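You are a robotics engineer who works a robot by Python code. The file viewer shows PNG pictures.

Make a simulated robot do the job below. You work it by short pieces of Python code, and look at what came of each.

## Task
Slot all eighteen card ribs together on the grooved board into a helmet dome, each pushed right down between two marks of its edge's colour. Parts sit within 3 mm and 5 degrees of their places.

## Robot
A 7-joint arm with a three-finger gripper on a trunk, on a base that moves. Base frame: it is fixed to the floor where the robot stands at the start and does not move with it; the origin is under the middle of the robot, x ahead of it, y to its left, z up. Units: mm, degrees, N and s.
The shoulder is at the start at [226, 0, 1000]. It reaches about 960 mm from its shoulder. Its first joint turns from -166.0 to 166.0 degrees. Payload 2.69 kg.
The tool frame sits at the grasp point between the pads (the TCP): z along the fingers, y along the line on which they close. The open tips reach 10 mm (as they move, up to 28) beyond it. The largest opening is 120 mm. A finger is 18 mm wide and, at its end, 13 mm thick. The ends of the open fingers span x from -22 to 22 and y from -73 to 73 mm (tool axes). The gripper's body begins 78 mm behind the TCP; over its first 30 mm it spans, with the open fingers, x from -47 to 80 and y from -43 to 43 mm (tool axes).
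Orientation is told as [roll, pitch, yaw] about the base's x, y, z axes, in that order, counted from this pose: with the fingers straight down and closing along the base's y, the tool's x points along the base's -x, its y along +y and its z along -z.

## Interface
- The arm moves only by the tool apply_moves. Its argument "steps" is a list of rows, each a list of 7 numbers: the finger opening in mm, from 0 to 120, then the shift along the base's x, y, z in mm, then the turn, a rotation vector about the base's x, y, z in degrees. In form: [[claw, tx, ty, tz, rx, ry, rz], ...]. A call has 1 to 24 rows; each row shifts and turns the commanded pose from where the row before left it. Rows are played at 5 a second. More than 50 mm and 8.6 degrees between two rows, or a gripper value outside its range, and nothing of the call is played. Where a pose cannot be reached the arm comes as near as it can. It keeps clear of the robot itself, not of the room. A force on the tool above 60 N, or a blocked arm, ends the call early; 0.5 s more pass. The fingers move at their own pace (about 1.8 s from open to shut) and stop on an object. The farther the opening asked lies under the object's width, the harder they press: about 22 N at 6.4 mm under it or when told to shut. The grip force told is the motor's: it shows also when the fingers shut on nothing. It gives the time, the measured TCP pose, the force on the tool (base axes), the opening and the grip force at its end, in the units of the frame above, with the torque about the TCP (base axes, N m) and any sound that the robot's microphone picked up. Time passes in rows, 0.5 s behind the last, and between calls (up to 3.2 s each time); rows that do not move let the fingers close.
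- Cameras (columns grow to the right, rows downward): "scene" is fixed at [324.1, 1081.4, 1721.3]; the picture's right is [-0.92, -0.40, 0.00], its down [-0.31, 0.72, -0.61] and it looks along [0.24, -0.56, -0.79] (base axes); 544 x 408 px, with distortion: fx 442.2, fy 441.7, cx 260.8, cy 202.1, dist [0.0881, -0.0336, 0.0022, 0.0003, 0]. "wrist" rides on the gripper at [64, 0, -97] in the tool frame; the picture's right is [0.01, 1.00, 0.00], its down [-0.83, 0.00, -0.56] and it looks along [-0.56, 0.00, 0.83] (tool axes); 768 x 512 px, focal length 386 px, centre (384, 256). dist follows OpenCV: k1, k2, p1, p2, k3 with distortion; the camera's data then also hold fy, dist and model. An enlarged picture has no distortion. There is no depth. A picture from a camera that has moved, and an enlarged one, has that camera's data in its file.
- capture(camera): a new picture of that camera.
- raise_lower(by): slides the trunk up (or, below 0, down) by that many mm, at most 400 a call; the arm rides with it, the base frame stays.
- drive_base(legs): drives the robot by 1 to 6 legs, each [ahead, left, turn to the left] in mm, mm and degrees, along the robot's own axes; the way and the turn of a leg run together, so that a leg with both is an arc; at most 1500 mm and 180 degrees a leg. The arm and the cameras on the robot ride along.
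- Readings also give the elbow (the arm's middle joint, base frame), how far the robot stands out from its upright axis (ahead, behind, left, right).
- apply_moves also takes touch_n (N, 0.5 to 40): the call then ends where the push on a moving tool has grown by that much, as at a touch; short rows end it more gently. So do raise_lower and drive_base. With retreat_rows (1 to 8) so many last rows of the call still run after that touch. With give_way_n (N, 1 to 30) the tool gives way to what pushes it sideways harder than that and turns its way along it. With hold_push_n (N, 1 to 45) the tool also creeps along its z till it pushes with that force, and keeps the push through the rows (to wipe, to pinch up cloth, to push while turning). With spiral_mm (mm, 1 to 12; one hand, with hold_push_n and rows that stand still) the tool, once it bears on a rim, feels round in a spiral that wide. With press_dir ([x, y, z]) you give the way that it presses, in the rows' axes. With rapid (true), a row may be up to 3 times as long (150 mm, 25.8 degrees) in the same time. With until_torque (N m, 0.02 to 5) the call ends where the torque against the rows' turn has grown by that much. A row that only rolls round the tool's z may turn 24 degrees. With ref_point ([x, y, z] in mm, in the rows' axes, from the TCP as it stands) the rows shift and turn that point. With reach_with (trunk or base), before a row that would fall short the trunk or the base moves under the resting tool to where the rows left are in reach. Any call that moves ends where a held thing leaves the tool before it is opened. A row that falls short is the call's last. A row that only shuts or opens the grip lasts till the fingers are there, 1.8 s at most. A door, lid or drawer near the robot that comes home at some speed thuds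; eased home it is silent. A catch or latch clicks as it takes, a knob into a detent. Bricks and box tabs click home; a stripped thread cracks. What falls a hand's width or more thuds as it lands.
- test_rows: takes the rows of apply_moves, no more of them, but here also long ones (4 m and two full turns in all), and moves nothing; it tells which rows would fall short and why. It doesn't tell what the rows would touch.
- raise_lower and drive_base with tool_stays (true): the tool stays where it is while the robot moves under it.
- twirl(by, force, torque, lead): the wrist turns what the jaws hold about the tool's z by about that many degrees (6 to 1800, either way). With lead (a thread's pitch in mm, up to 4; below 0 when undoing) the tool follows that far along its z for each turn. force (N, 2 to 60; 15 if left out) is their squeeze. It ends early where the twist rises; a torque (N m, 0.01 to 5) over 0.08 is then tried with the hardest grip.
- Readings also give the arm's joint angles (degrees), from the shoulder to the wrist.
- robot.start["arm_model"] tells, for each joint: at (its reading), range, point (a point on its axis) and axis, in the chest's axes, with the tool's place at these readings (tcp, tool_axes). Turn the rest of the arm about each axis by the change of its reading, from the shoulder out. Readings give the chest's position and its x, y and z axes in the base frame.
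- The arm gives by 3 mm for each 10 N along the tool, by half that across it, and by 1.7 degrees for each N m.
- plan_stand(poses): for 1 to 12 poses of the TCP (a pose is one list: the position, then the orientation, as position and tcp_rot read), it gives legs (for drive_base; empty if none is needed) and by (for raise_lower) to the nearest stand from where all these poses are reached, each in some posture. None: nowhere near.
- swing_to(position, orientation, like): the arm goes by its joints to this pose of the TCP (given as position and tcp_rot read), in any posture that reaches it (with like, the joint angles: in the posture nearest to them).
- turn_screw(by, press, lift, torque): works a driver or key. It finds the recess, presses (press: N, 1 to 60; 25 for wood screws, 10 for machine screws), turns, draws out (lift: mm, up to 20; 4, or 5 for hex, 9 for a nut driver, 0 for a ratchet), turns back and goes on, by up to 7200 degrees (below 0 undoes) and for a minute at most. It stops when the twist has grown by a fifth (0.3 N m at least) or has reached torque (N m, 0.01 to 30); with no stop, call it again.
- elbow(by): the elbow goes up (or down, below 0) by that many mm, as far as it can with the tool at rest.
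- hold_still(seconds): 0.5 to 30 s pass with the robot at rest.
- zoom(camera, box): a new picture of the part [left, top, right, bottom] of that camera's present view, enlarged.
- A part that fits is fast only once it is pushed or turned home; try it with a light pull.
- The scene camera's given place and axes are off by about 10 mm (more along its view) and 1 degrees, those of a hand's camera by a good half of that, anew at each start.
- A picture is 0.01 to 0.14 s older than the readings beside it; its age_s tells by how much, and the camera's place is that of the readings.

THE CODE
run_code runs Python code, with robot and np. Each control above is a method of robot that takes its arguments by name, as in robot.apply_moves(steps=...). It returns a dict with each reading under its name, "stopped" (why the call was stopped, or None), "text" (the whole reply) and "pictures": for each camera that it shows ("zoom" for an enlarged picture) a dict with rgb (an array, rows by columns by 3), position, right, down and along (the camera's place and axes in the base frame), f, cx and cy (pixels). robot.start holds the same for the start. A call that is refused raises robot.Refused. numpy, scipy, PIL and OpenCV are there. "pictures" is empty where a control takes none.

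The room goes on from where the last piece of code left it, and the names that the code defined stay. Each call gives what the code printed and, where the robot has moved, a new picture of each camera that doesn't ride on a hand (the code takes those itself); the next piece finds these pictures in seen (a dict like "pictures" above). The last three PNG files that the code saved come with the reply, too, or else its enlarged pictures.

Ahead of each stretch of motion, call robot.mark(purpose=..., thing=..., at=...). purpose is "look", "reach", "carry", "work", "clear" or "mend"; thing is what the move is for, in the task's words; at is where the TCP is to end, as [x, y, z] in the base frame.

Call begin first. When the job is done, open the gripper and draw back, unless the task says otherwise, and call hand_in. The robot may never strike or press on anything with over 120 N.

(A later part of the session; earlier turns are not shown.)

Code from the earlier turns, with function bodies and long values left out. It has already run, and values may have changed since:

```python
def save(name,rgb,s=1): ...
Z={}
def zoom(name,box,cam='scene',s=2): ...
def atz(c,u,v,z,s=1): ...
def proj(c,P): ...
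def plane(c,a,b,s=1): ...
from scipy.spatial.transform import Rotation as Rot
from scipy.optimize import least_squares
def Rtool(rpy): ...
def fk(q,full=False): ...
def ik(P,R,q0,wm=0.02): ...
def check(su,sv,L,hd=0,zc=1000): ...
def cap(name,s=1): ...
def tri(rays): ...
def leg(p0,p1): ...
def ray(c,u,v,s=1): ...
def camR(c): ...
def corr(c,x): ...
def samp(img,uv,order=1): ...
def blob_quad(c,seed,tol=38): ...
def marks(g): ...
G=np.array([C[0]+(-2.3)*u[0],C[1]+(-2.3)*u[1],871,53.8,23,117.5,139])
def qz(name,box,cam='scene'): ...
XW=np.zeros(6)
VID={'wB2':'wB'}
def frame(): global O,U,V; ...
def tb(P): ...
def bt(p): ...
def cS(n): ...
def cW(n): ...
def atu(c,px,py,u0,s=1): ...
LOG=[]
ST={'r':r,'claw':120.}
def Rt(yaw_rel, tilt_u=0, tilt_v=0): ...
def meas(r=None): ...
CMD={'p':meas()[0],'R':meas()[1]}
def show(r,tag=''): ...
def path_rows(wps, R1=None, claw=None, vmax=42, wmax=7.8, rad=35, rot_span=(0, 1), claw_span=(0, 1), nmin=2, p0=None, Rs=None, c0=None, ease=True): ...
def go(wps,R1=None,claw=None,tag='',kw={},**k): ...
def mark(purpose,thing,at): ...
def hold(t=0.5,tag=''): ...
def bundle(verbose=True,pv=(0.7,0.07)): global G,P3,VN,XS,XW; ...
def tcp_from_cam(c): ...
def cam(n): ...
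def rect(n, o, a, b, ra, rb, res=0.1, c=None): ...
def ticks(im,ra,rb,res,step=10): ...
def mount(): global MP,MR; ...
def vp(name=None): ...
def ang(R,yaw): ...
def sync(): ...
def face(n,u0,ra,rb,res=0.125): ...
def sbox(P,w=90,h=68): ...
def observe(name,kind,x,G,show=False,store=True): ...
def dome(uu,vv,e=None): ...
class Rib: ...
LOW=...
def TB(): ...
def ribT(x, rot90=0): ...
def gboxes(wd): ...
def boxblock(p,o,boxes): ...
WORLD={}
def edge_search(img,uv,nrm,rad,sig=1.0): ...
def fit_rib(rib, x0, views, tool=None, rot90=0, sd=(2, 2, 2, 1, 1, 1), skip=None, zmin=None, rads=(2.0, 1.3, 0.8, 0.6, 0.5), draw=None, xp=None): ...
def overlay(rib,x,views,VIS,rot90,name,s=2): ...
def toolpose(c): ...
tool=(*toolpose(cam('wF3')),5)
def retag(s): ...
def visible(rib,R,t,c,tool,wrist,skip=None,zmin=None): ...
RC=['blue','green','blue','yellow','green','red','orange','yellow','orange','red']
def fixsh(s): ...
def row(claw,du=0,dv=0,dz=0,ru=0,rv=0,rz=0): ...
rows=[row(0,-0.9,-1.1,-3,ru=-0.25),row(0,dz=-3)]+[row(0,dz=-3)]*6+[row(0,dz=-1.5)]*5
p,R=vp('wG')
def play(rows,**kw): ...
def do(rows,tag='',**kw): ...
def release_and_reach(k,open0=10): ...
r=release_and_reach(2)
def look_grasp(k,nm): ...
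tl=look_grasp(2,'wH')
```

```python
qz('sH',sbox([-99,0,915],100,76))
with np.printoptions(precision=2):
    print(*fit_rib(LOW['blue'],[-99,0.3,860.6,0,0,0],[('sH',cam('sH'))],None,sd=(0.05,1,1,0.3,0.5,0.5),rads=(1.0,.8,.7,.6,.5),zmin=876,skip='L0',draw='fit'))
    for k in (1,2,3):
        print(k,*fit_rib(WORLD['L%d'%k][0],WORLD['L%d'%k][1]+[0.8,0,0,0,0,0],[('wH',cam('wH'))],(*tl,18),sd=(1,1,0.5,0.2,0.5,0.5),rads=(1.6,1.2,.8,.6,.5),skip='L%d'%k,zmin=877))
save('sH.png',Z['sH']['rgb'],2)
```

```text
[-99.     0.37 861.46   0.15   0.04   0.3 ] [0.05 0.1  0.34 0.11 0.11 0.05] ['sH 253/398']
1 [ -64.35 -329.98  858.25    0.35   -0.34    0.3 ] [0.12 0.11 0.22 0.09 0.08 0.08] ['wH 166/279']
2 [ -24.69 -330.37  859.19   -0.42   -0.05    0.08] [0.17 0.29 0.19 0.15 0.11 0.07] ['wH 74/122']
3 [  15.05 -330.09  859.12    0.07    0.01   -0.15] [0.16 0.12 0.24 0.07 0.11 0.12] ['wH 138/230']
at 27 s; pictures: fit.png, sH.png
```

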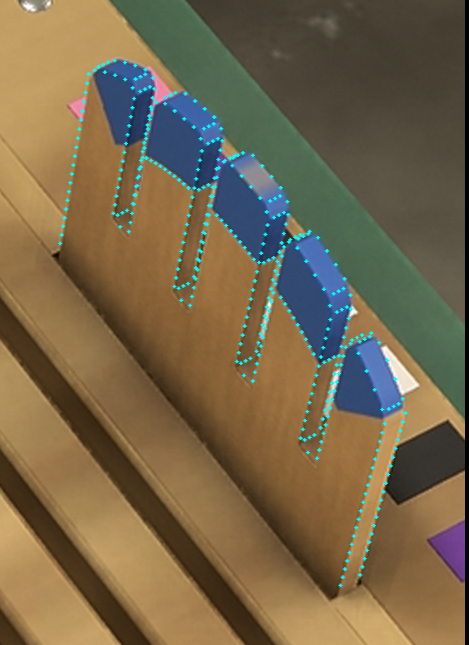

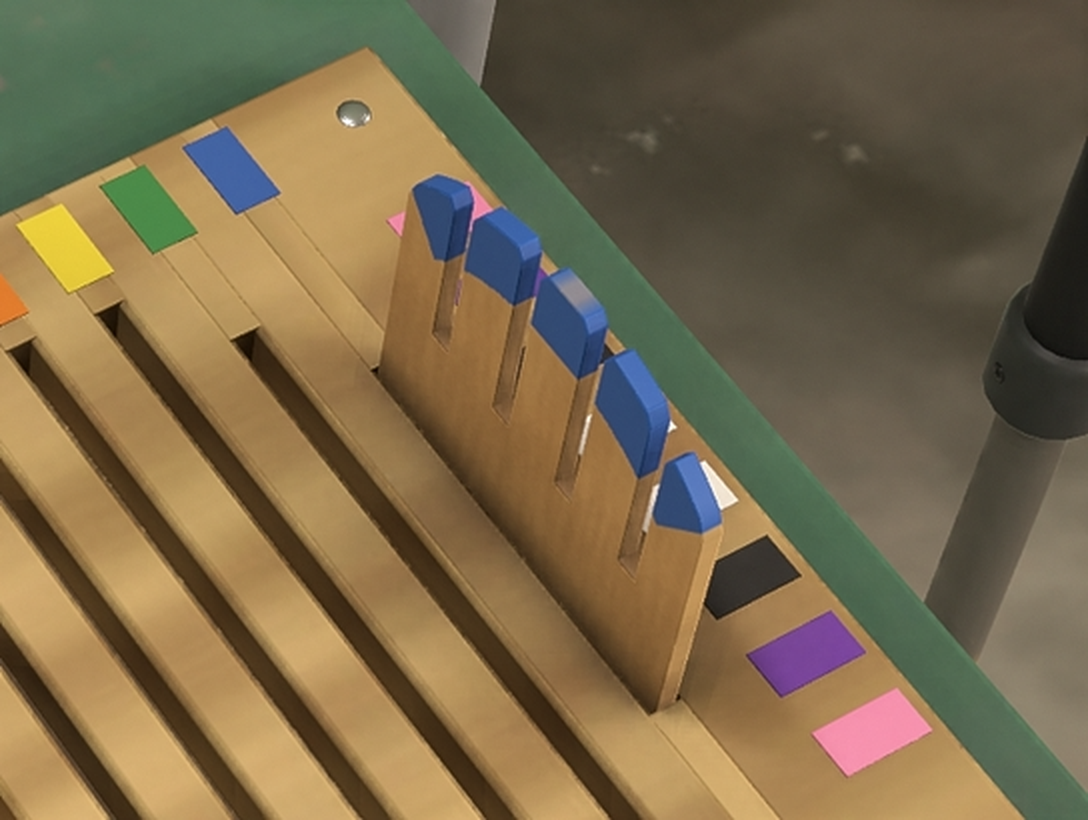

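```python
def localize(tag,boxes=((0,0,384,256),(384,0,768,256),(0,150,384,406),(384,150,768,406)),verbose=True):
    # wrist camera pose from the board's marks
    obs=[];names=[]
    for i,b in enumerate(boxes):
        n='w%s_%d'%(tag,i);qz(n,list(b),'wrist');VID[n]='w'+tag;names.append(n);obs+=observe(n,'w',XW,G,store=False)
    M=marks(G)
    def f(x):
        res=[]
        for n in names:
            c=corr(Z[n],XW+x);o=[q for q in obs if q[0]==n]
            if o: k=[q[2] for q in o];res.append(((proj(c,M[k])-np.array([q[3] for q in o]))*((M[k]-c['position'])@c['along']/c['f'])[:,None]).ravel()/0.12)
        return np.concatenate(res+[x[:3]/1.0,x[3:]/0.12])
    r=least_squares(f,np.zeros(6),loss='soft_l1');VN['w'+tag]=r.x
    if verbose: print('loc',sorted({q[2] for q in obs}),np.round(r.x,2).tolist(),'rms',round(float(np.sqrt((r.fun[:-6]**2).mean())*0.12),2) if obs else None)
    LOC[tag]=obs;return toolpose(cam(names[0]))
LOC={}
def clearance(rows,rib,xin,rot9=0,skip=None,start=2):
    # least gap between the held rib's outline and the other ribs along the rows
    P=CMD['p'].copy();R=CMD['R'].copy();Rr,tr=ribT(xin,rot9);E=((rib.E[::3]@Rr.T+tr)-P)@R;best=(1e9,None,None);low=1e9
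    from scipy.spatial import cKDTree
    pts=[];lab=[]
    for n,(rb,x,r9) in WORLD.items():
        if n==skip: continue
        if not hasattr(rb,'fill'):
            i,j=np.nonzero(rb.mask[::15,::15]);rb.fill=np.vstack([np.stack([np.zeros(len(i)),j*3-140.,i*3-2.],1),rb.E*[0,1,1]])
        R2,t2=ribT(x,r9);pts.append(rb.fill@R2.T+t2);lab+=[n]*len(rb.fill)
    T=cKDTree(np.vstack(pts))
    for i,q in enumerate(rows):
        for f in range(6):
            P=P+np.array(q[1:4])/6;R=Rot.from_rotvec(np.radians(q[4:7])/6).as_matrix()@R;d,j=T.query(E@R.T+P)
            if d.min()-2.5<best[0]: best=(round(d.min()-2.5,1),i,lab[j[d.argmin()]])
    return best
BIAS=np.array([-0.7,-1.3]);HOV=9
def pick_and_hover(k,ug,du=0,tag=None):
    rib,x,_=WORLD['L%d'%k]
    mark('reach',RC[k]+' rib',tb(CMD['p'])+[du,0,0])
    r=play([row(0,du),row(0)]);show(r,'grip')
    assert 3<r['gripper_width']<6.5 and r['grasp_force']>12
    p=tb(CMD['p']);tgt=np.array([ug+BIAS[0],BIAS[1],p[2]+(874.4+HOV-859.0)])
    # ribs to cross on the board
    lo,hi=min(p[0],ug),max(p[0],ug)
    for zl,va,vb in [(45,0.25,0.6),(60,0.3,0.5),(100,.3,.6),(130,.3,.6),(150,0.3,0.7),(165,0.2,0.8),(175,0.1,0.9)]:
        zs=p[2]+zl
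        W=[[p[0],p[1],p[2]+45],[p[0],p[1]*(1-va),zs],[tgt[0],p[1]*(1-vb),zs],[tgt[0],tgt[1],min(zs,tgt[2]+25+(zs-tgt[2])*0.4)],tgt]
        rows=path_rows([bt(w_) for w_ in W],Rt(-90,-0.2),0,vmax=42,rad=[22,50,50,16])
        cl=clearance(rows,rib,x,0,'L%d'%k)
        if cl[0]>13.5: break
    print('lift',zl,'rows',len(rows),'clear',cl)
    assert cl[0]>13.5
    t=robot.test_rows(steps=[[float(a) for a in q] for q in rows[:24]])['text'];assert 'every row' in t,t
    mark('carry',RC[k]+' rib',tgt-[0,0,HOV+14]);r=do(rows,'hover');del WORLD['L%d'%k]
    return r
def measure_hover(k,ug,tag):
    rib=LOW[RC[k]];tl=localize(tag);qz('w%s_r'%tag,[320,0,470,230],'wrist');VID['w%s_r'%tag]='w'+tag
    qz('s'+tag,sbox([ug,10,925],120,90));p=tb(tl[0]);a=ang(tl[1],-90)
    x0=np.array([p[0]-0.3,p[1]+INH[1],p[2]-(rib.H+1.7)+INH[2],a[0]+0.15,a[1]-0.2,a[2]]);x0[0]-=np.radians(x0[4])*rib.H;x0[1]+=np.radians(x0[3])*rib.H
    with np.printoptions(precision=2):
        print('tool',p,a,'cmd',tb(CMD['p']),'pred',x0)
        xs=fit_rib(rib,x0,[('s'+tag,cam('s'+tag))],(*tl,5),sd=(1,1,0.03,0.3,0.3,0.3),rads=(1.3,1,.7,.6,.5));print('scene',xs[0],xs[2])
        xb=fit_rib(rib,x0,[(n,cam(n)) for n in('s'+tag,'w%s_r'%tag)],(*tl,5),sd=(1,1,0.3,0.3,0.3,0.3),rads=(1.3,1,.7,.6,.5),draw='fit');print('both',xb[0],xb[2])
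    save('s.png',Z['s'+tag]['rgb'],1.5)
    return xb[0]
INH=np.array([0,0.8,0.8])
r=pick_and_hover(2,99,-0.7); xh=measure_hover(2,99,'I')
```

```text
grip t 27.9 P [ -25.1 -330.6  958.5] cmd [ -25.3 -330.8  958. ] rot [0.1, 0.2, -36.7] F [-0.3  0.  -1. ] T [0.03, -0.02, 0.01] w 5.1 g 21.0 stop None []
lift 130 rows 15 clear (np.float64(23.4), 5, 'L3')
hover t 31.4 P [100.9  -2.  984.1] cmd [ 98.3  -1.3 982.4] rot [-0.1, 0.0, -36.7] F [0.2 0.8 0.6] T [-0.01, 0.01, 0.03] w 5.0 g 20.5 stop None []
loc [0, 1, 2, 3, 4, 5, 6, 33, 34] [0.4, 0.24, -0.04, -0.02, -0.05, -0.0] rms 0.07
tool [ 98.61  -2.31 982.53] [-0.05  0.02 -0.07] cmd [ 98.3   -1.3  982.38] pred [ 98.62  -1.34 884.35   0.1   -0.18  -0.07]
scene [ 99.9   -0.68 884.35   0.57  -0.66   0.26] ['sI 111/161']
both [ 99.43  -2.23 882.95   0.13  -0.49   0.72] ['sI 113/161', 'wI_r 27/73']
at 31 s; pictures: scene, fit.png, s.png
```

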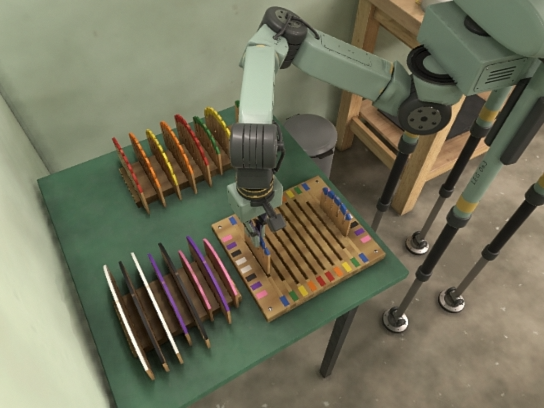

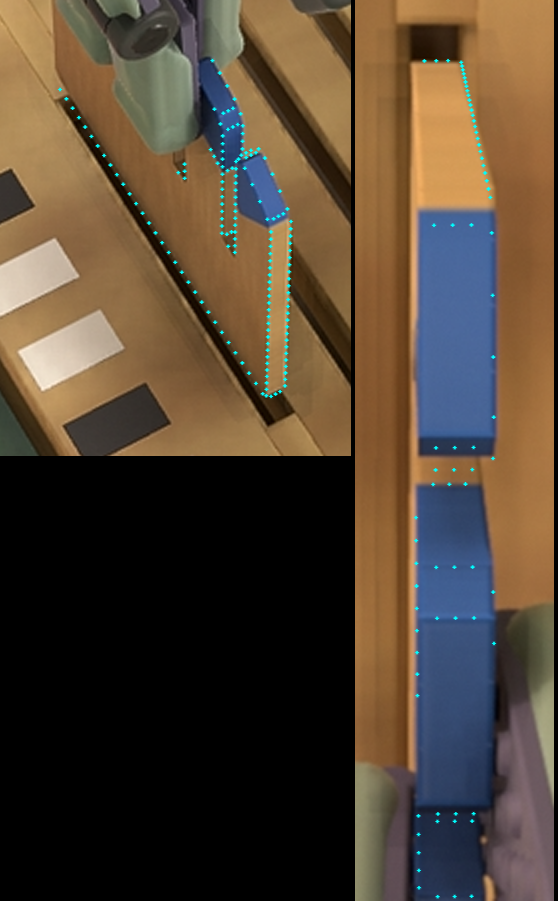

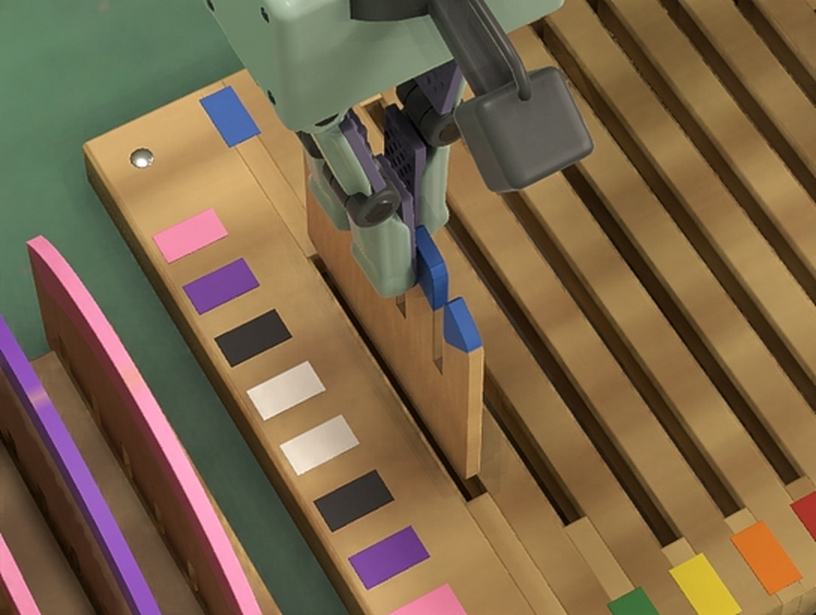

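```python
def seat(k,ug,du,dv,ru=0,rz=0,rv=0,hov=HOV):
    rib=LOW[RC[k]];p=tb(CMD['p']);mark('carry',RC[k]+' rib',p+[du,dv,-hov-14])
    n=int(round((hov+14-3-4)/4));d=(hov+14-3-4)/n
    rows=[row(0,du,dv,-3,ru=ru,rv=rv,rz=rz)]+[row(0,dz=-d)]*n+[row(0,dz=-1.5)]*6
    r=play(rows,touch_n=7);show(r,'seat');print('went down',round(p[2]-tb(CMD['p'])[2],1))
    return r
r=seat(2,99,-0.1,1.7)
zoom('sJ',sbox([99,10,915],120,90),s=1.5)
a=ticks(rect('sF2',[-98.1+2.5,1.4,884.0],[0,1,0],[0,0,1],(15,60),(-8,90),0.12),(15,60),(-8,90),0.12,5)
b=ticks(rect('sH',[-99+2.5,0.37,860.5],[0,1,0],[0,0,1],(-55,55),(2,100),0.12),(-55,55),(2,100),0.12,5)
save('r0.png',np.hstack([a[:816],b[:816]]))
```

```text
seat t 34.0 P [100.1  -0.5 960.5] cmd [ 98.2   0.4 960.4] rot [0.0, 0.0, -36.7] F [0.6 0.6 0.3] T [0.03, -0.01, 0.04] w 5.0 g 20.5 stop stopped in row 11: the force on the tool changed by as much as was asked; the commanded pose now lies on the row's line, as far along as the tool got []
went down 22.0
sJ 2007.5 280.1 -20.9 (410, 544, 3)
at 34 s; pictures: scene, sJ.png, r0.png
```

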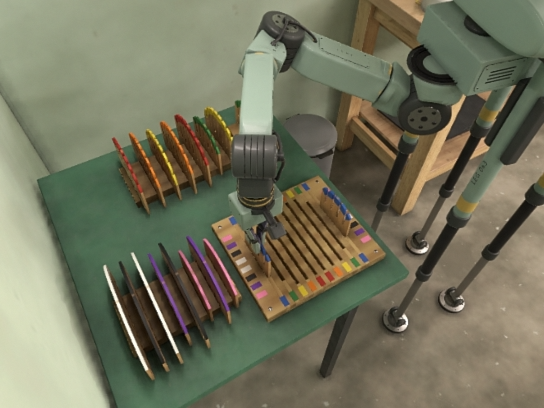

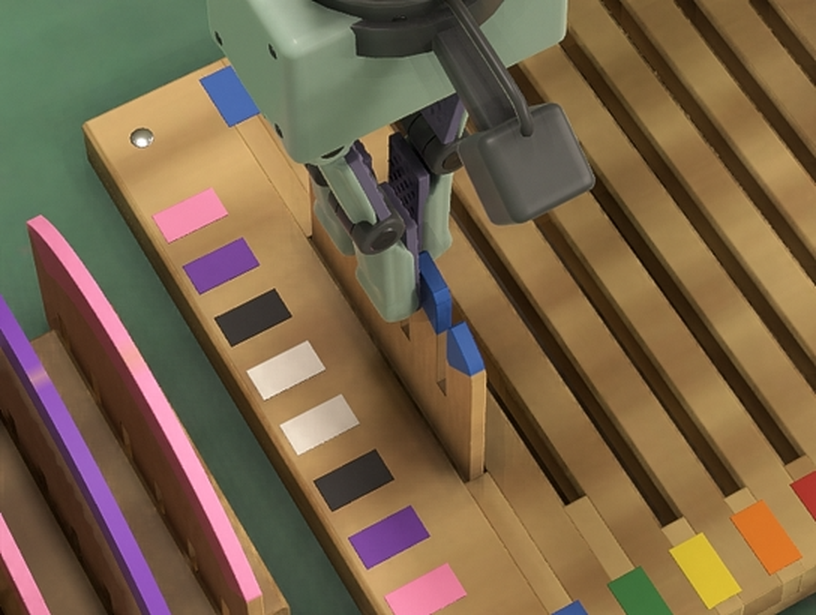

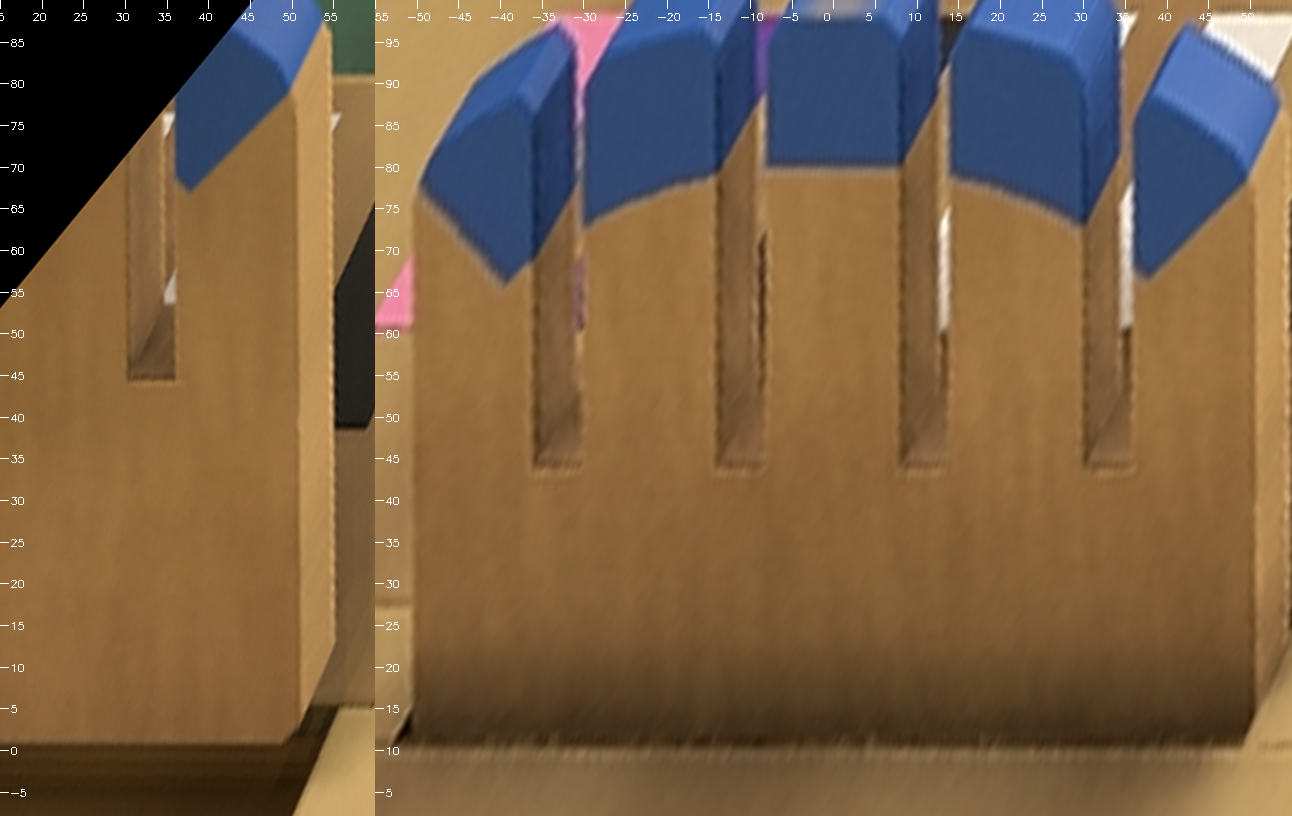

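```python
def rebuild(s):
    s.build();retag(s)
    if s.kind=='low':
        if s.L<80: fixsh(s)
        m=(s.E[:,2]<1.7)&(np.abs(s.E[:,1])>s.L-1.7);s.E,s.T,s.ty=s.E[~m],s.T[~m],s.ty[~m]
        if s.L>80:
            m=(np.abs(s.E[:,1])>80)&(s.E[:,2]>46)&((s.ty!=1)|(s.E[:,2]>s.top(s.E[:,1])-6));s.E,s.T,s.ty=s.E[~m],s.T[~m],s.ty[~m]
for rb in LOW.values(): rebuild(rb)
def grasp_offset(k,tag):
    nm='w'+tag;tl=look_grasp(k,nm);rib,x,_=WORLD['L%d'%k];best=None
    # lateral place of the coloured top from its two sides
    for d0 in(-1.5,0,1.5):
        f=fit_rib(rib,x+[d0+0.6,0,0,0,0,0],[(nm,cam(nm))],(*tl,18),sd=(1,1,0.4,0.1,0.2,0.2),rads=(1.3,1,.7,.5),skip='L%d'%k,zmin=877);n=int(f[2][0].split()[1].split('/')[0])
        if best is None or n>best[0]: best=(n,f)
    xx=best[1][0];ut=xx[0]+np.radians(xx[4])*rib.H*0.9;p=tb(tl[0])
    print('rib',np.round(xx,2),best[1][2],'tool',p,'off u',round(ut-p[0],2),'v',round(xx[1]-p[1],2))
    return float(np.clip(ut-p[0]+0.4,-2.5,2.5))
def next_rib(kprev,uprev,k,ug,tag,open0=9):
    WORLD['L%d'%kprev]=(LOW[RC[kprev]],np.array([uprev,0,860.9,0,0,0.]),0)
    r=release_and_reach(k,open0);assert not r['stopped']
    qz('s'+tag+'p',sbox([uprev,0,920],130,98));rb=LOW[RC[kprev]]
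    f=fit_rib(rb,[uprev,0,860.9,0,0,0],[('s'+tag+'p',cam('s'+tag+'p'))],None,sd=(0.1,1,1,0.3,1,0.1),rads=(2,1.3,.8,.6,.5),zmin=877,skip='L%d'%kprev);print('placed',np.round(f[0],2).tolist(),f[2])
    du=grasp_offset(k,tag+'g');r=pick_and_hover(k,ug,du if abs(du)>0.4 else 0);assert not r['stopped'];return measure_hover(k,ug,tag)
INH=np.array([0,0.6,0.3]);BIAS=np.array([-0.6,-0.6])
xh=next_rib(2,99,1,-77,'K')
```

```text
let go t 35.1 P [101.8   0.2 987.2] cmd [ 98.2   0.4 988.4] rot [0.0, 0.1, -36.7] F [-0.  -0.3 -0.1] T [-0.0, -0.03, 0.0] w 8.1 g 0.1 stop None []
at grasp t 38.2 P [ -63.1 -330.2  969.6] cmd [ -64.6 -330.8  972. ] rot [0.1, 0.1, -36.7] F [-0.3 -0.4 -0.1] T [-0.01, 0.03, -0.03] w 17.7 g 0.0 stop None []
placed [98.95, 0.38, 861.93, -0.08, 0.08, 0.11] ['sKp 200/343']
rib [ -63.6 -330.6  858.5   -0.5   -0.5    0.1] ['wKg 92/137'] tool [ -63.2 -330.5  968.8] off u -1.35 v -0.09
grip t 39.2 P [ -63.  -329.5  971.4] cmd [ -65.5 -330.8  972. ] rot [0.1, 0.1, -36.7] F [-0.2  0.1 -0.2] T [-0.02, 0.02, 0.01] w 4.6 g 20.7 stop None []
lift 45 rows 12 clear (np.float64(17.2), 11, 'L0')
hover t 42.0 P [-76.5  -0.7 994.2] cmd [-77.6  -0.6 996.4] rot [0.1, 0.1, -36.7] F [-0.2 -0.  -1.1] T [-0.03, 0.02, 0.02] w 4.6 g 21.0 stop None []
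loc [6, 7, 8, 9, 20, 21, 22, 24, 25, 26] [0.66, 0.21, -0.65, -0.01, -0.0, -0.01] rms 0.06
tool [-78.02  -0.93 994.61] [ 0.14 -0.15 -0.01] cmd [-77.6   -0.6  996.42] pred [-77.64   0.23 881.88   0.29  -0.35  -0.01]
scene [-78.32  -1.22 881.89   0.27  -0.28   0.13] ['sK 261/355']
both [-77.72  -0.66 883.09   0.19  -0.27   0.05] ['sK 270/356', 'wK_r 42/64']
at 42 s; pictures: scene, wKg.png, fit.png, s.png
```

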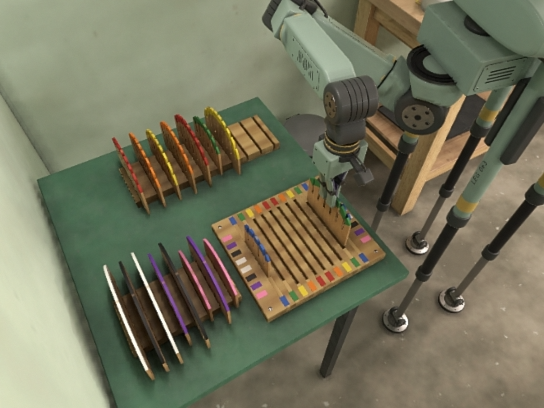

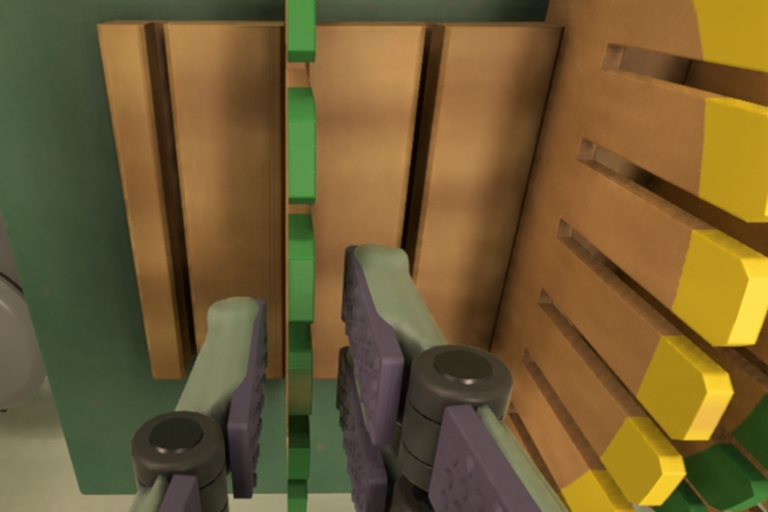

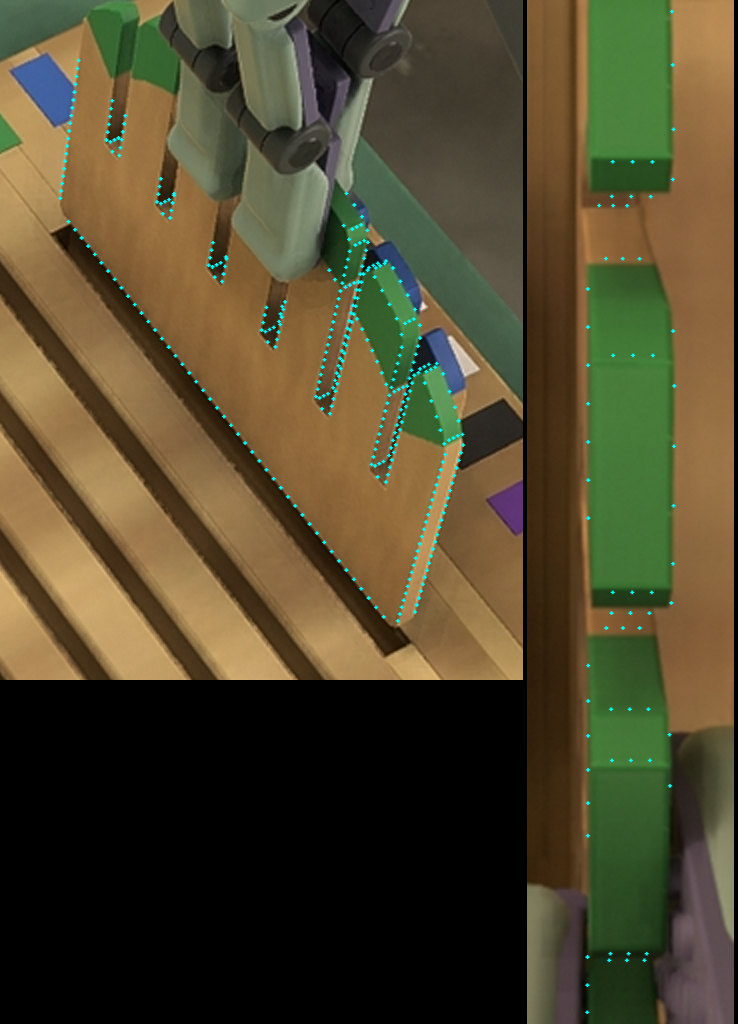

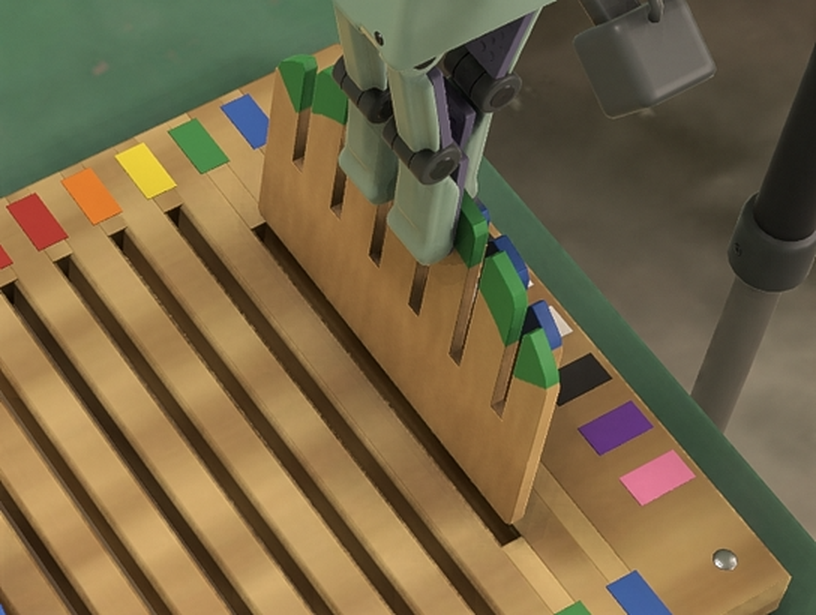

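```python
def zsync(g=0.8):
    z=(ST['r']['position'][2]+2*vp()[0][2])/3;d=z-CMD['p'][2];CMD['p']=CMD['p']+[0,0,g*d];return d
def release_and_reach(k,open0=9):
    rib,x,_=WORLD['L%d'%k];p=tb(CMD['p']);tgt=np.array([x[0]-0.4,x[1]-0.3,x[2]+rib.H+2.2])
    zs=max([p[2]+38,tgt[2]+42]+[xx[2]+rb.H+25+16 for n,(rb,xx,_) in WORLD.items() if n[0]=='L' and min(p[0],tgt[0])-45<xx[0]<max(p[0],tgt[0])+45])
    mark('clear','placed rib',[p[0],p[1],p[2]+28])
    do([row(open0),row(open0),row(open0,dz=10),row(open0,dz=18)],'let go');print('dz',round(zsync(),1))
    mark('reach',RC[k]+' rib',tgt)
    return go([[p[0],p[1],zs],[tgt[0],tgt[1],zs],tgt],Rt(-90),18,vmax=45,rad=[12,16],claw_span=(0.1,0.4),tag='at grasp')
def seat(k,ug,xh,**kw):
    hov=xh[2]-874.4;p=tb(CMD['p']);du=ug-xh[0];dv=-xh[1];assert abs(du)<3 and abs(dv)<3.5
    ru,rv,rz=[-a if abs(a)>0.3 else 0 for a in xh[3:6]];H=LOW[RC[k]].H+2
    du+=np.radians(rv)*H;dv-=np.radians(ru)*H
    dep=xh[2]-861.2;mark('carry',RC[k]+' rib',p+[du,dv,-dep])
    n=int(round((dep-3-3)/4.2));d=(dep-3-3)/n
    rows=[row(0,du,dv,-3,ru=ru,rv=rv,rz=rz)]+[row(0,dz=-d)]*n+[row(0,dz=-1.5)]*6
    z0=(ST['r']['position'][2]+vp()[0][2])/2
    r=play(rows,touch_n=7);show(r,'seat');wd=z0-(ST['r']['position'][2]+vp()[0][2])/2;print('went down',round(wd,1),'of',round(dep,1))
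    assert r['stopped'] and abs(wd-dep)<2.6
    return r
zsync();seat(1,-77,xh);xh=next_rib(1,-77,4,77,'L')
```

```text
seat t 44.6 P [-74.6   0.3 973.1] cmd [-76.9   0.1 973. ] rot [0.1, 0.3, -36.7] F [-0.1  0.9  0.6] T [0.12, 0.01, 0.03] w 4.6 g 20.3 stop stopped in row 10: the force on the tool changed by as much as was asked; the commanded pose now lies on the row's line, as far along as the tool got []
went down 21.1 of 21.9
let go t 45.9 P [ -74.9   -1.1 1000.6] cmd [ -76.9    0.1 1001. ] rot [0.0, -0.2, -36.7] F [ 0.  -0.2  0.1] T [0.03, -0.04, 0.0] w 8.3 g 0.0 stop None []
dz -0.7
at grasp t 49.0 P [  54.5 -329.   970.5] cmd [  54.6 -330.6  972.5] rot [0.0, -0.1, -36.7] F [-0.4 -0.3 -0.3] T [0.01, 0.01, 0.04] w 17.5 g 0.0 stop None []
placed [-76.98, -0.02, 861.77, 0.17, 0.15, 0.1] ['sLp 414/601']
rib [  56.2 -330.6  859.1   -0.4   -0.7    0.1] ['wLg 76/120'] tool [  54.  -330.4  971.1] off u 1.01 v -0.19
grip t 49.5 P [  58.1 -329.8  971.1] cmd [  56.  -330.6  972.5] rot [0.0, 0.2, -36.7] F [1.2 0.  0. ] T [0.03, 0.05, 0.02] w 5.2 g 11.8 stop None []
Traceback (most recent call last):
  File "code42", line 21, in <module>
    zsync();seat(1,-77,xh);xh=next_rib(1,-77,4,77,'L')
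                              ~~~~~~~~^^^^^^^^^^^^^^^^
  File "code41", line 23, in next_rib
    du=grasp_offset(k,tag+'g');r=pick_and_hover(k,ug,du if abs(du)>0.4 else 0);assert not r['stopped'];return measure_hover(k,ug,tag)
                                 ~~~~~~~~~~~~~~^^^^^^^^^^^^^^^^^^^^^^^^^^^^^^^
  File "code39", line 38, in pick_and_hover
    assert 3<r['gripper_width']<6.5 and r['grasp_force']>12
           ^^^^^^^^^^^^^^^^^^^^^^^^^^^^^^^^^^^^^^^^^^^^^^^^
AssertionError
at 50 s; pictures: scene, wLg.png
```

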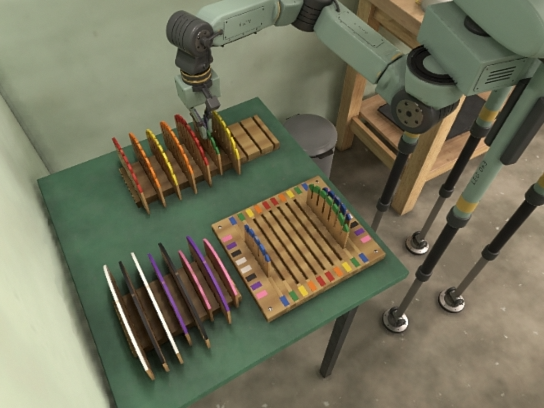

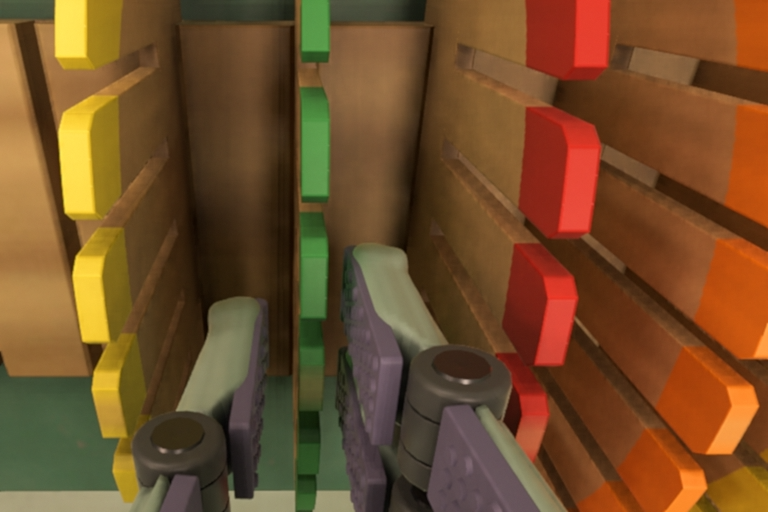

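```python
def grip(thing,du=0,dv=0):
    mark('reach',thing,tb(CMD['p'])+[du,dv,0])
    r=play([row(0,du,dv),row(0),row(0)]);show(r,'grip')
    if r['grasp_force']<17: r=hold(0.5,'grip')
    assert 3<r['gripper_width']<6.5 and r['grasp_force']>15
def pick_and_hover(k,ug,du=0,dogrip=True):
    rib,x,_=WORLD['L%d'%k]
    if dogrip: grip(RC[k]+' rib',du)
    p=tb(CMD['p']);tgt=np.array([ug+BIAS[0],BIAS[1],p[2]+(874.4+HOV-859.0)])
    for zl,va,vb in [(45,0.25,0.6),(60,0.3,0.5),(100,.3,.6),(130,.3,.6),(150,0.3,0.7),(165,0.2,0.8),(175,0.1,0.9)]:
        zs=p[2]+zl
        W=[[p[0],p[1],p[2]+45],[p[0],p[1]*(1-va),zs],[tgt[0],p[1]*(1-vb),zs],[tgt[0],tgt[1],min(zs,tgt[2]+25+(zs-tgt[2])*0.4)],tgt]
        rows=path_rows([bt(w_) for w_ in W],Rt(-90,-0.2),0,vmax=42,rad=[22,50,50,16])
        cl=clearance(rows,rib,x,0,'L%d'%k)
        if cl[0]>14.5: break
    print('lift',zl,'rows',len(rows),'clear',cl)
    assert cl[0]>14.5
    t=robot.test_rows(steps=[[float(a) for a in q] for q in rows[:24]])['text'];assert 'every row' in t,t
    mark('carry',RC[k]+' rib',tgt-[0,0,HOV+14]);r=do(rows,'hover');del WORLD['L%d'%k]
    return r
BIAS=np.array([-0.3,-0.2])
r=hold(0.5);assert r['grasp_force']>15
pick_and_hover(4,77,dogrip=False);xh=measure_hover(4,77,'L')
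```

```text
t 50.0 P [  58.  -329.9  971.1] cmd [  56.  -330.6  972.5] rot [0.0, 0.2, -36.7] F [0.2 0.1 0. ] T [0.01, -0.01, 0.0] w 4.8 g 20.7 stop None []
lift 45 rows 12 clear (np.float64(18.3), 8, 'L2')
hover t 52.8 P [ 78.9   1.1 996.5] cmd [ 76.7  -0.2 996.9] rot [-0.1, -0.1, -36.7] F [ 0.6  0.2 -0.1] T [0.03, -0.04, -0.02] w 4.8 g 20.1 stop None []
loc [0, 1, 2, 3, 4, 30, 31, 32, 33, 34] [-1.03, -0.47, 0.67, 0.02, -0.07, -0.01] rms 0.05
tool [ 78.21   0.22 995.77] [ 0.01  0.1  -0.01] cmd [ 76.7   -0.2  996.92] pred [ 78.11   1.14 883.05   0.16  -0.1   -0.01]
scene [ 78.22   1.33 883.05   0.4   -0.32  -0.11] ['sL 151/231']
both [ 78.36   1.51 883.24   0.45  -0.3   -0.05] ['sL 146/231', 'wL_r 41/62']
at 53 s; pictures: scene, fit.png, s.png
```

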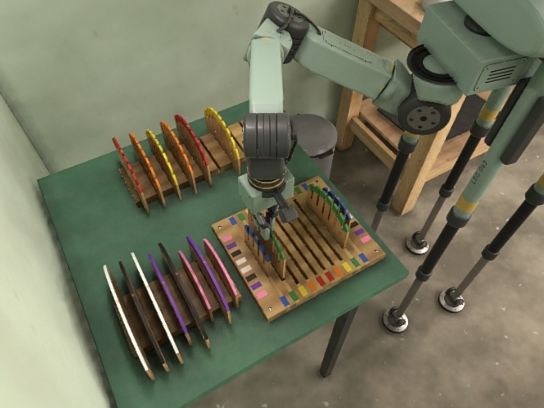

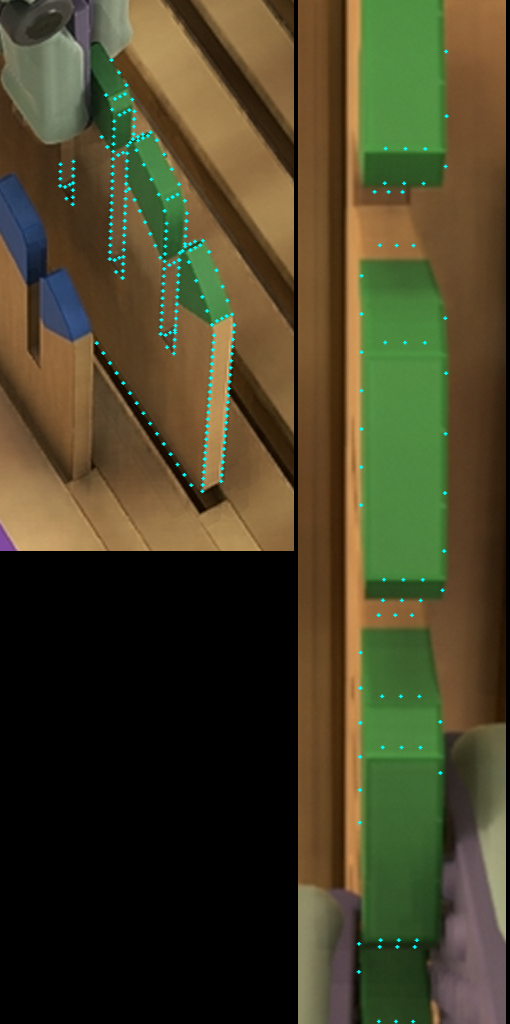

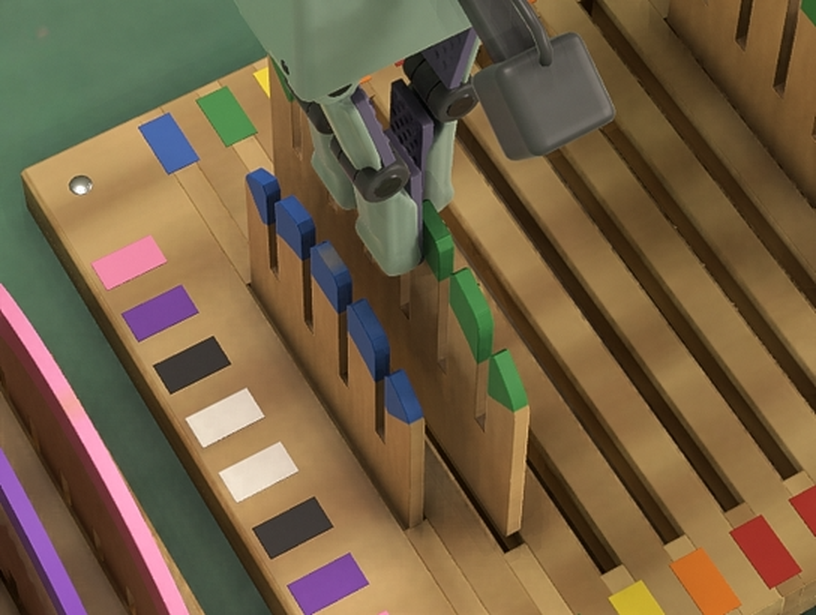

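```python
_vis2=visible
def visible(rib,R,t,c,tool,wrist,skip=None,zmin=None):
    m=_vis2(rib,R,t,c,tool,wrist,skip,zmin);o=R.T@(c['position']-t);gr=np.abs(o[0])/np.linalg.norm(o-[0,0,rib.H*0.7])
    if gr<0.1 and rib.kind=='low':
        # keep only cross edges on slot walls that face the camera
        s_=rib.E[:,1];cs=np.array(rib.sl);cn=cs[np.abs(s_[:,None]-cs).argmin(1)];faces=np.sign(cn-s_)==np.sign(o[1]-s_)
        m&=~((rib.T[:,0]==1)&(np.abs(s_-cn)<5.5)&(~faces|(rib.E[:,2]<46)))
    return m
xh[1]=1.0;xh[3]=0.3
seat(4,77,xh);xh=next_rib(4,77,3,-55,'M')
```

```text
seat t 54.5 P [ 77.1  -0.7 986.5] cmd [ 75.3  -1.2 985.9] rot [0.3, 0.3, -36.6] F [-0.3  2.6  0.9] T [0.12, -0.03, 0.03] w 5.4 g 20.4 stop stopped in row 6: the force on the tool changed by as much as was asked; the commanded pose now lies on the row's line, as far along as the tool got []
went down 10.7 of 22.0
Traceback (most recent call last):
  File "code44", line 10, in <module>
    seat(4,77,xh);xh=next_rib(4,77,3,-55,'M')
    ~~~~^^^^^^^^^
  File "code42", line 19, in seat
    assert r['stopped'] and abs(wd-dep)<2.6
           ^^^^^^^^^^^^^^^^^^^^^^^^^^^^^^^^
AssertionError
at 54 s; pictures: scene
```

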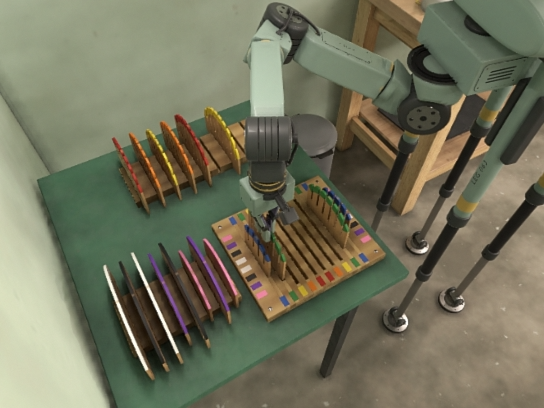

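```python
r=hold(1.0)
xh2=measure_hover(4,77,'L2');zoom('s2',sbox([77,65,885],45,34),s=1.5)
```

```text
t 55.5 P [ 77.1  -0.7 986.5] cmd [ 75.3  -1.2 985.9] rot [0.3, 0.2, -36.6] F [0.4 2.8 0.9] T [0.13, -0.03, 0.01] w 4.7 g 20.6 stop None []
loc [0, 1, 2, 3, 4, 5, 31, 32, 33, 34] [0.25, -1.18, -1.15, 0.03, -0.08, 0.08] rms 0.06
tool [ 76.17  -0.54 985.57] [ 0.12 -0.32  0.05] cmd [ 75.34  -1.2  985.87] pred [ 76.88   0.58 872.85   0.27  -0.52   0.05]
scene [ 76.95  -2.17 872.85  -1.12  -0.71   0.04] ['sL2 159/234']
both [ 77.53  -1.17 873.7   -0.44  -0.92   0.07] ['sL2 168/233', 'wL2_r 36/42']
s2 5352.5 22.1 -674.8 (410, 544, 3)
at 55 s; pictures: scene, fit.png, s.png, s2.png
```

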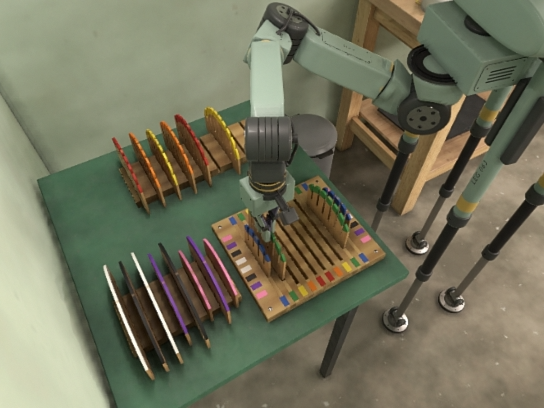

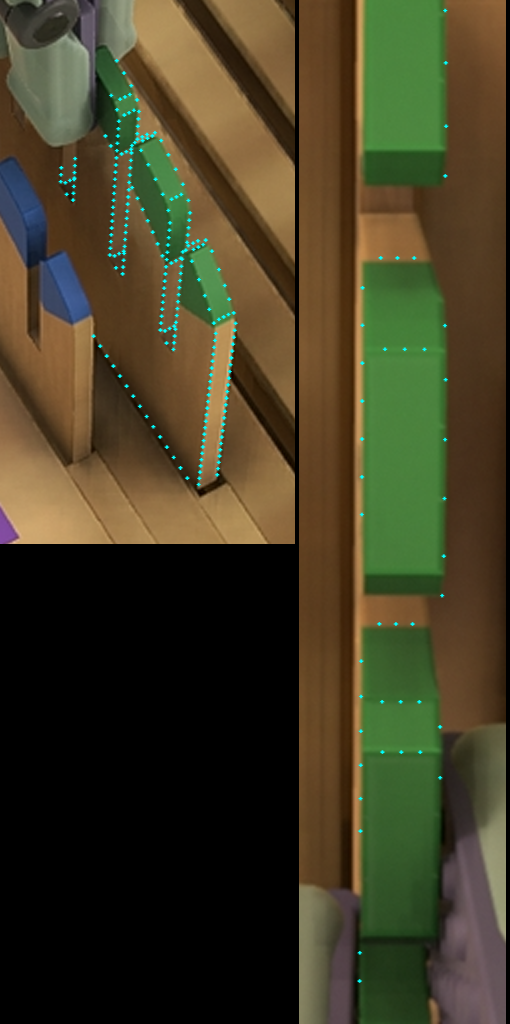

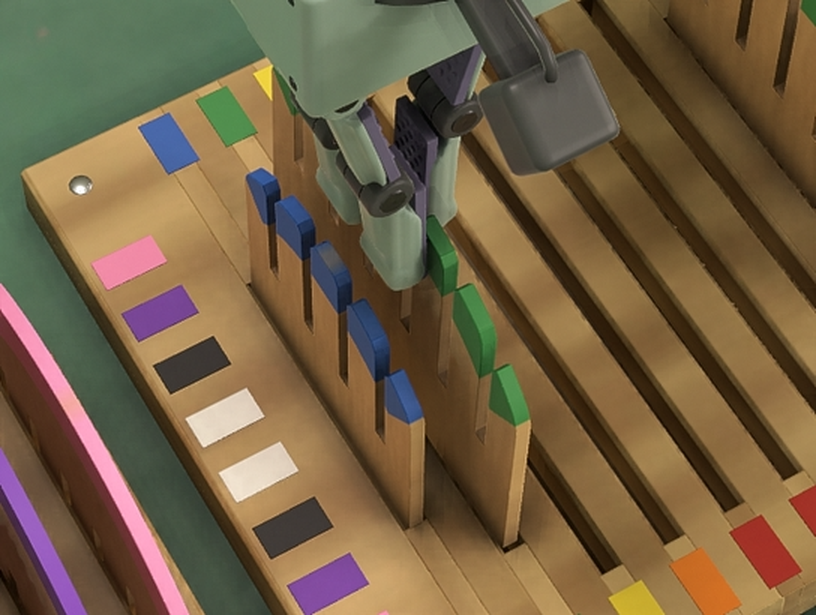

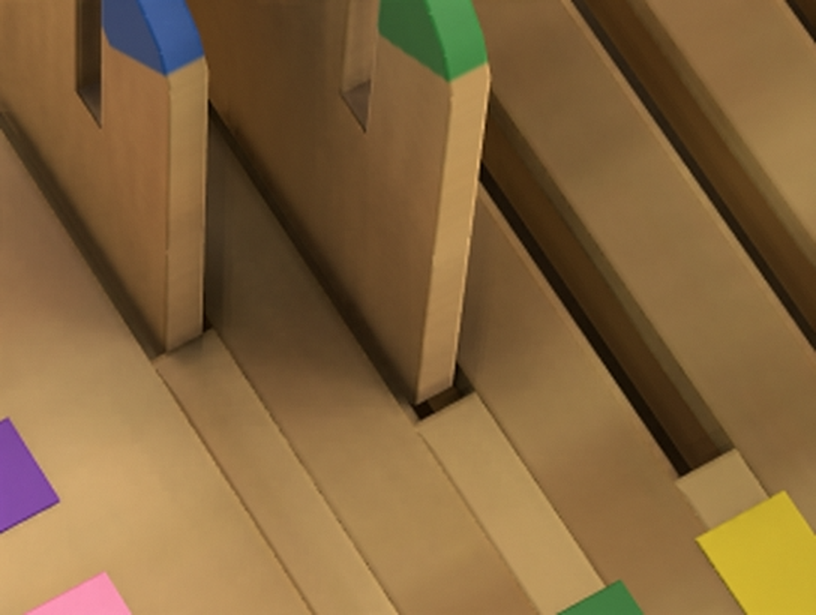

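```python
def prow(claw,pv,du=0,dv=0,dz=0,ru=0,rv=0,rz=0):
    # shift (du,dv,dz) and turn about the point pv (table axes, from the TCP)
    pv=np.array(pv,float);d=np.array([du,dv,dz])+pv-Rot.from_rotvec(np.radians([ru,rv,rz])).as_matrix()@pv
    return row(claw,*d,ru=ru,rv=rv,rz=rz)
mark('mend','green rib',[75.5,-0.5,973])
b=[0,72,-113]
rows=[prow(0,b,dv=0.8,dz=0.5),prow(0,b,dv=0.8),prow(0,b,ru=0.3,dz=-1),prow(0,b,ru=0.2,dz=-2)]+[row(0,dz=-2.5)]*3+[row(0,dz=-1.5)]*5
z0=(ST['r']['position'][2]+vp()[0][2])/2
r=play(rows,touch_n=7);show(r,'seat');print(z0-(ST['r']['position'][2]+vp()[0][2])/2)
zoom('s2',sbox([77,45,905],90,68),s=1.5)
```

```text
seat t 57.1 P [ 77.6  -0.4 984.9] cmd [ 75.3  -0.3 984.1] rot [0.1, 0.8, -36.7] F [0.8 2.6 1.4] T [0.16, -0.0, 0.0] w 4.7 g 20.6 stop stopped in row 6: the force on the tool changed by as much as was asked; the commanded pose now lies on the row's line, as far along as the tool got []
1.7848543348520707
s2 2676.2 174.2 -156.4 (410, 544, 3)
at 57 s; pictures: scene, s2.png
```

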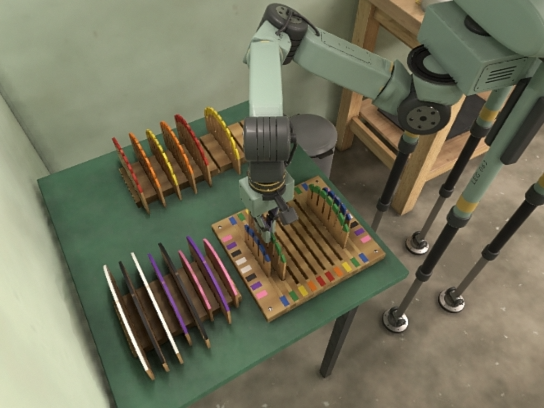

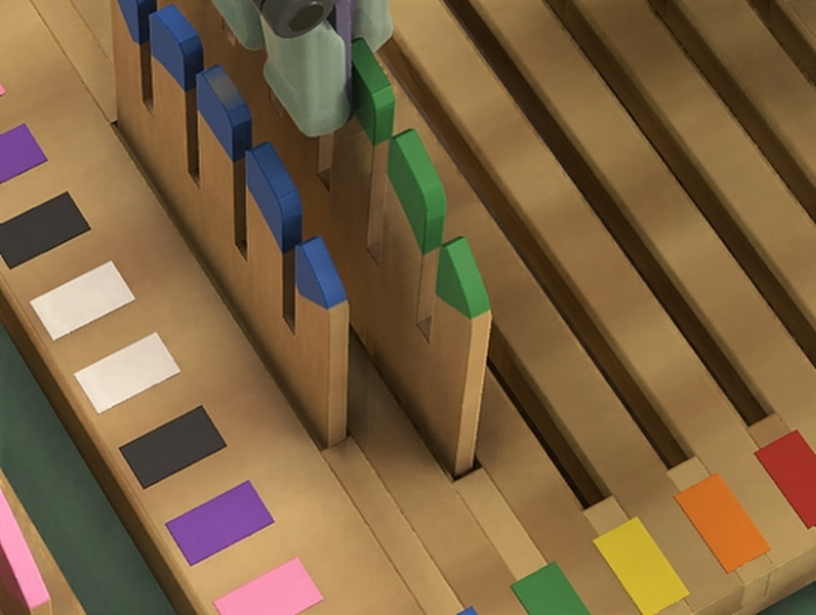

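```python
r=hold(1.0)
xh3=measure_hover(4,77,'L3');zoom('s2',sbox([77,65,885],45,34),s=1.5);zoom('s3',sbox([77,-72,895],45,34),s=1.5)
save('cmp.png',np.hstack([Z[n]['rgb'][:,300:440] for n in ['wL_r','wL2_r','wL3_r']]),2)
```

```text
t 58.1 P [ 77.6  -0.3 984.9] cmd [ 75.3  -0.3 984.1] rot [0.1, 0.8, -36.7] F [0.3 2.9 1.9] T [0.2, -0.01, 0.02] w 4.7 g 20.5 stop None []
loc [0, 1, 2, 3, 4, 5, 31, 32, 33, 34] [-0.49, 0.09, -1.3, -0.01, -0.03, -0.01] rms 0.05
tool [ 76.42   0.19 984.43] [ 0.82 -0.1   0.04] cmd [ 75.34  -0.35 984.11] pred [ 76.7    2.68 871.71   0.97  -0.3    0.04]
scene [ 76.85  -1.49 871.71  -0.99  -0.65   0.01] ['sL3 170/234']
both [ 77.2   -1.08 872.72  -1.03  -0.61   0.06] ['sL3 166/234', 'wL3_r 37/42']
s2 5352.5 22.1 -674.8 (410, 544, 3)
s3 5326.8 407.7 -59.1 (410, 544, 3)
at 58 s; pictures: scene, s2.png, s3.png, cmp.png
```

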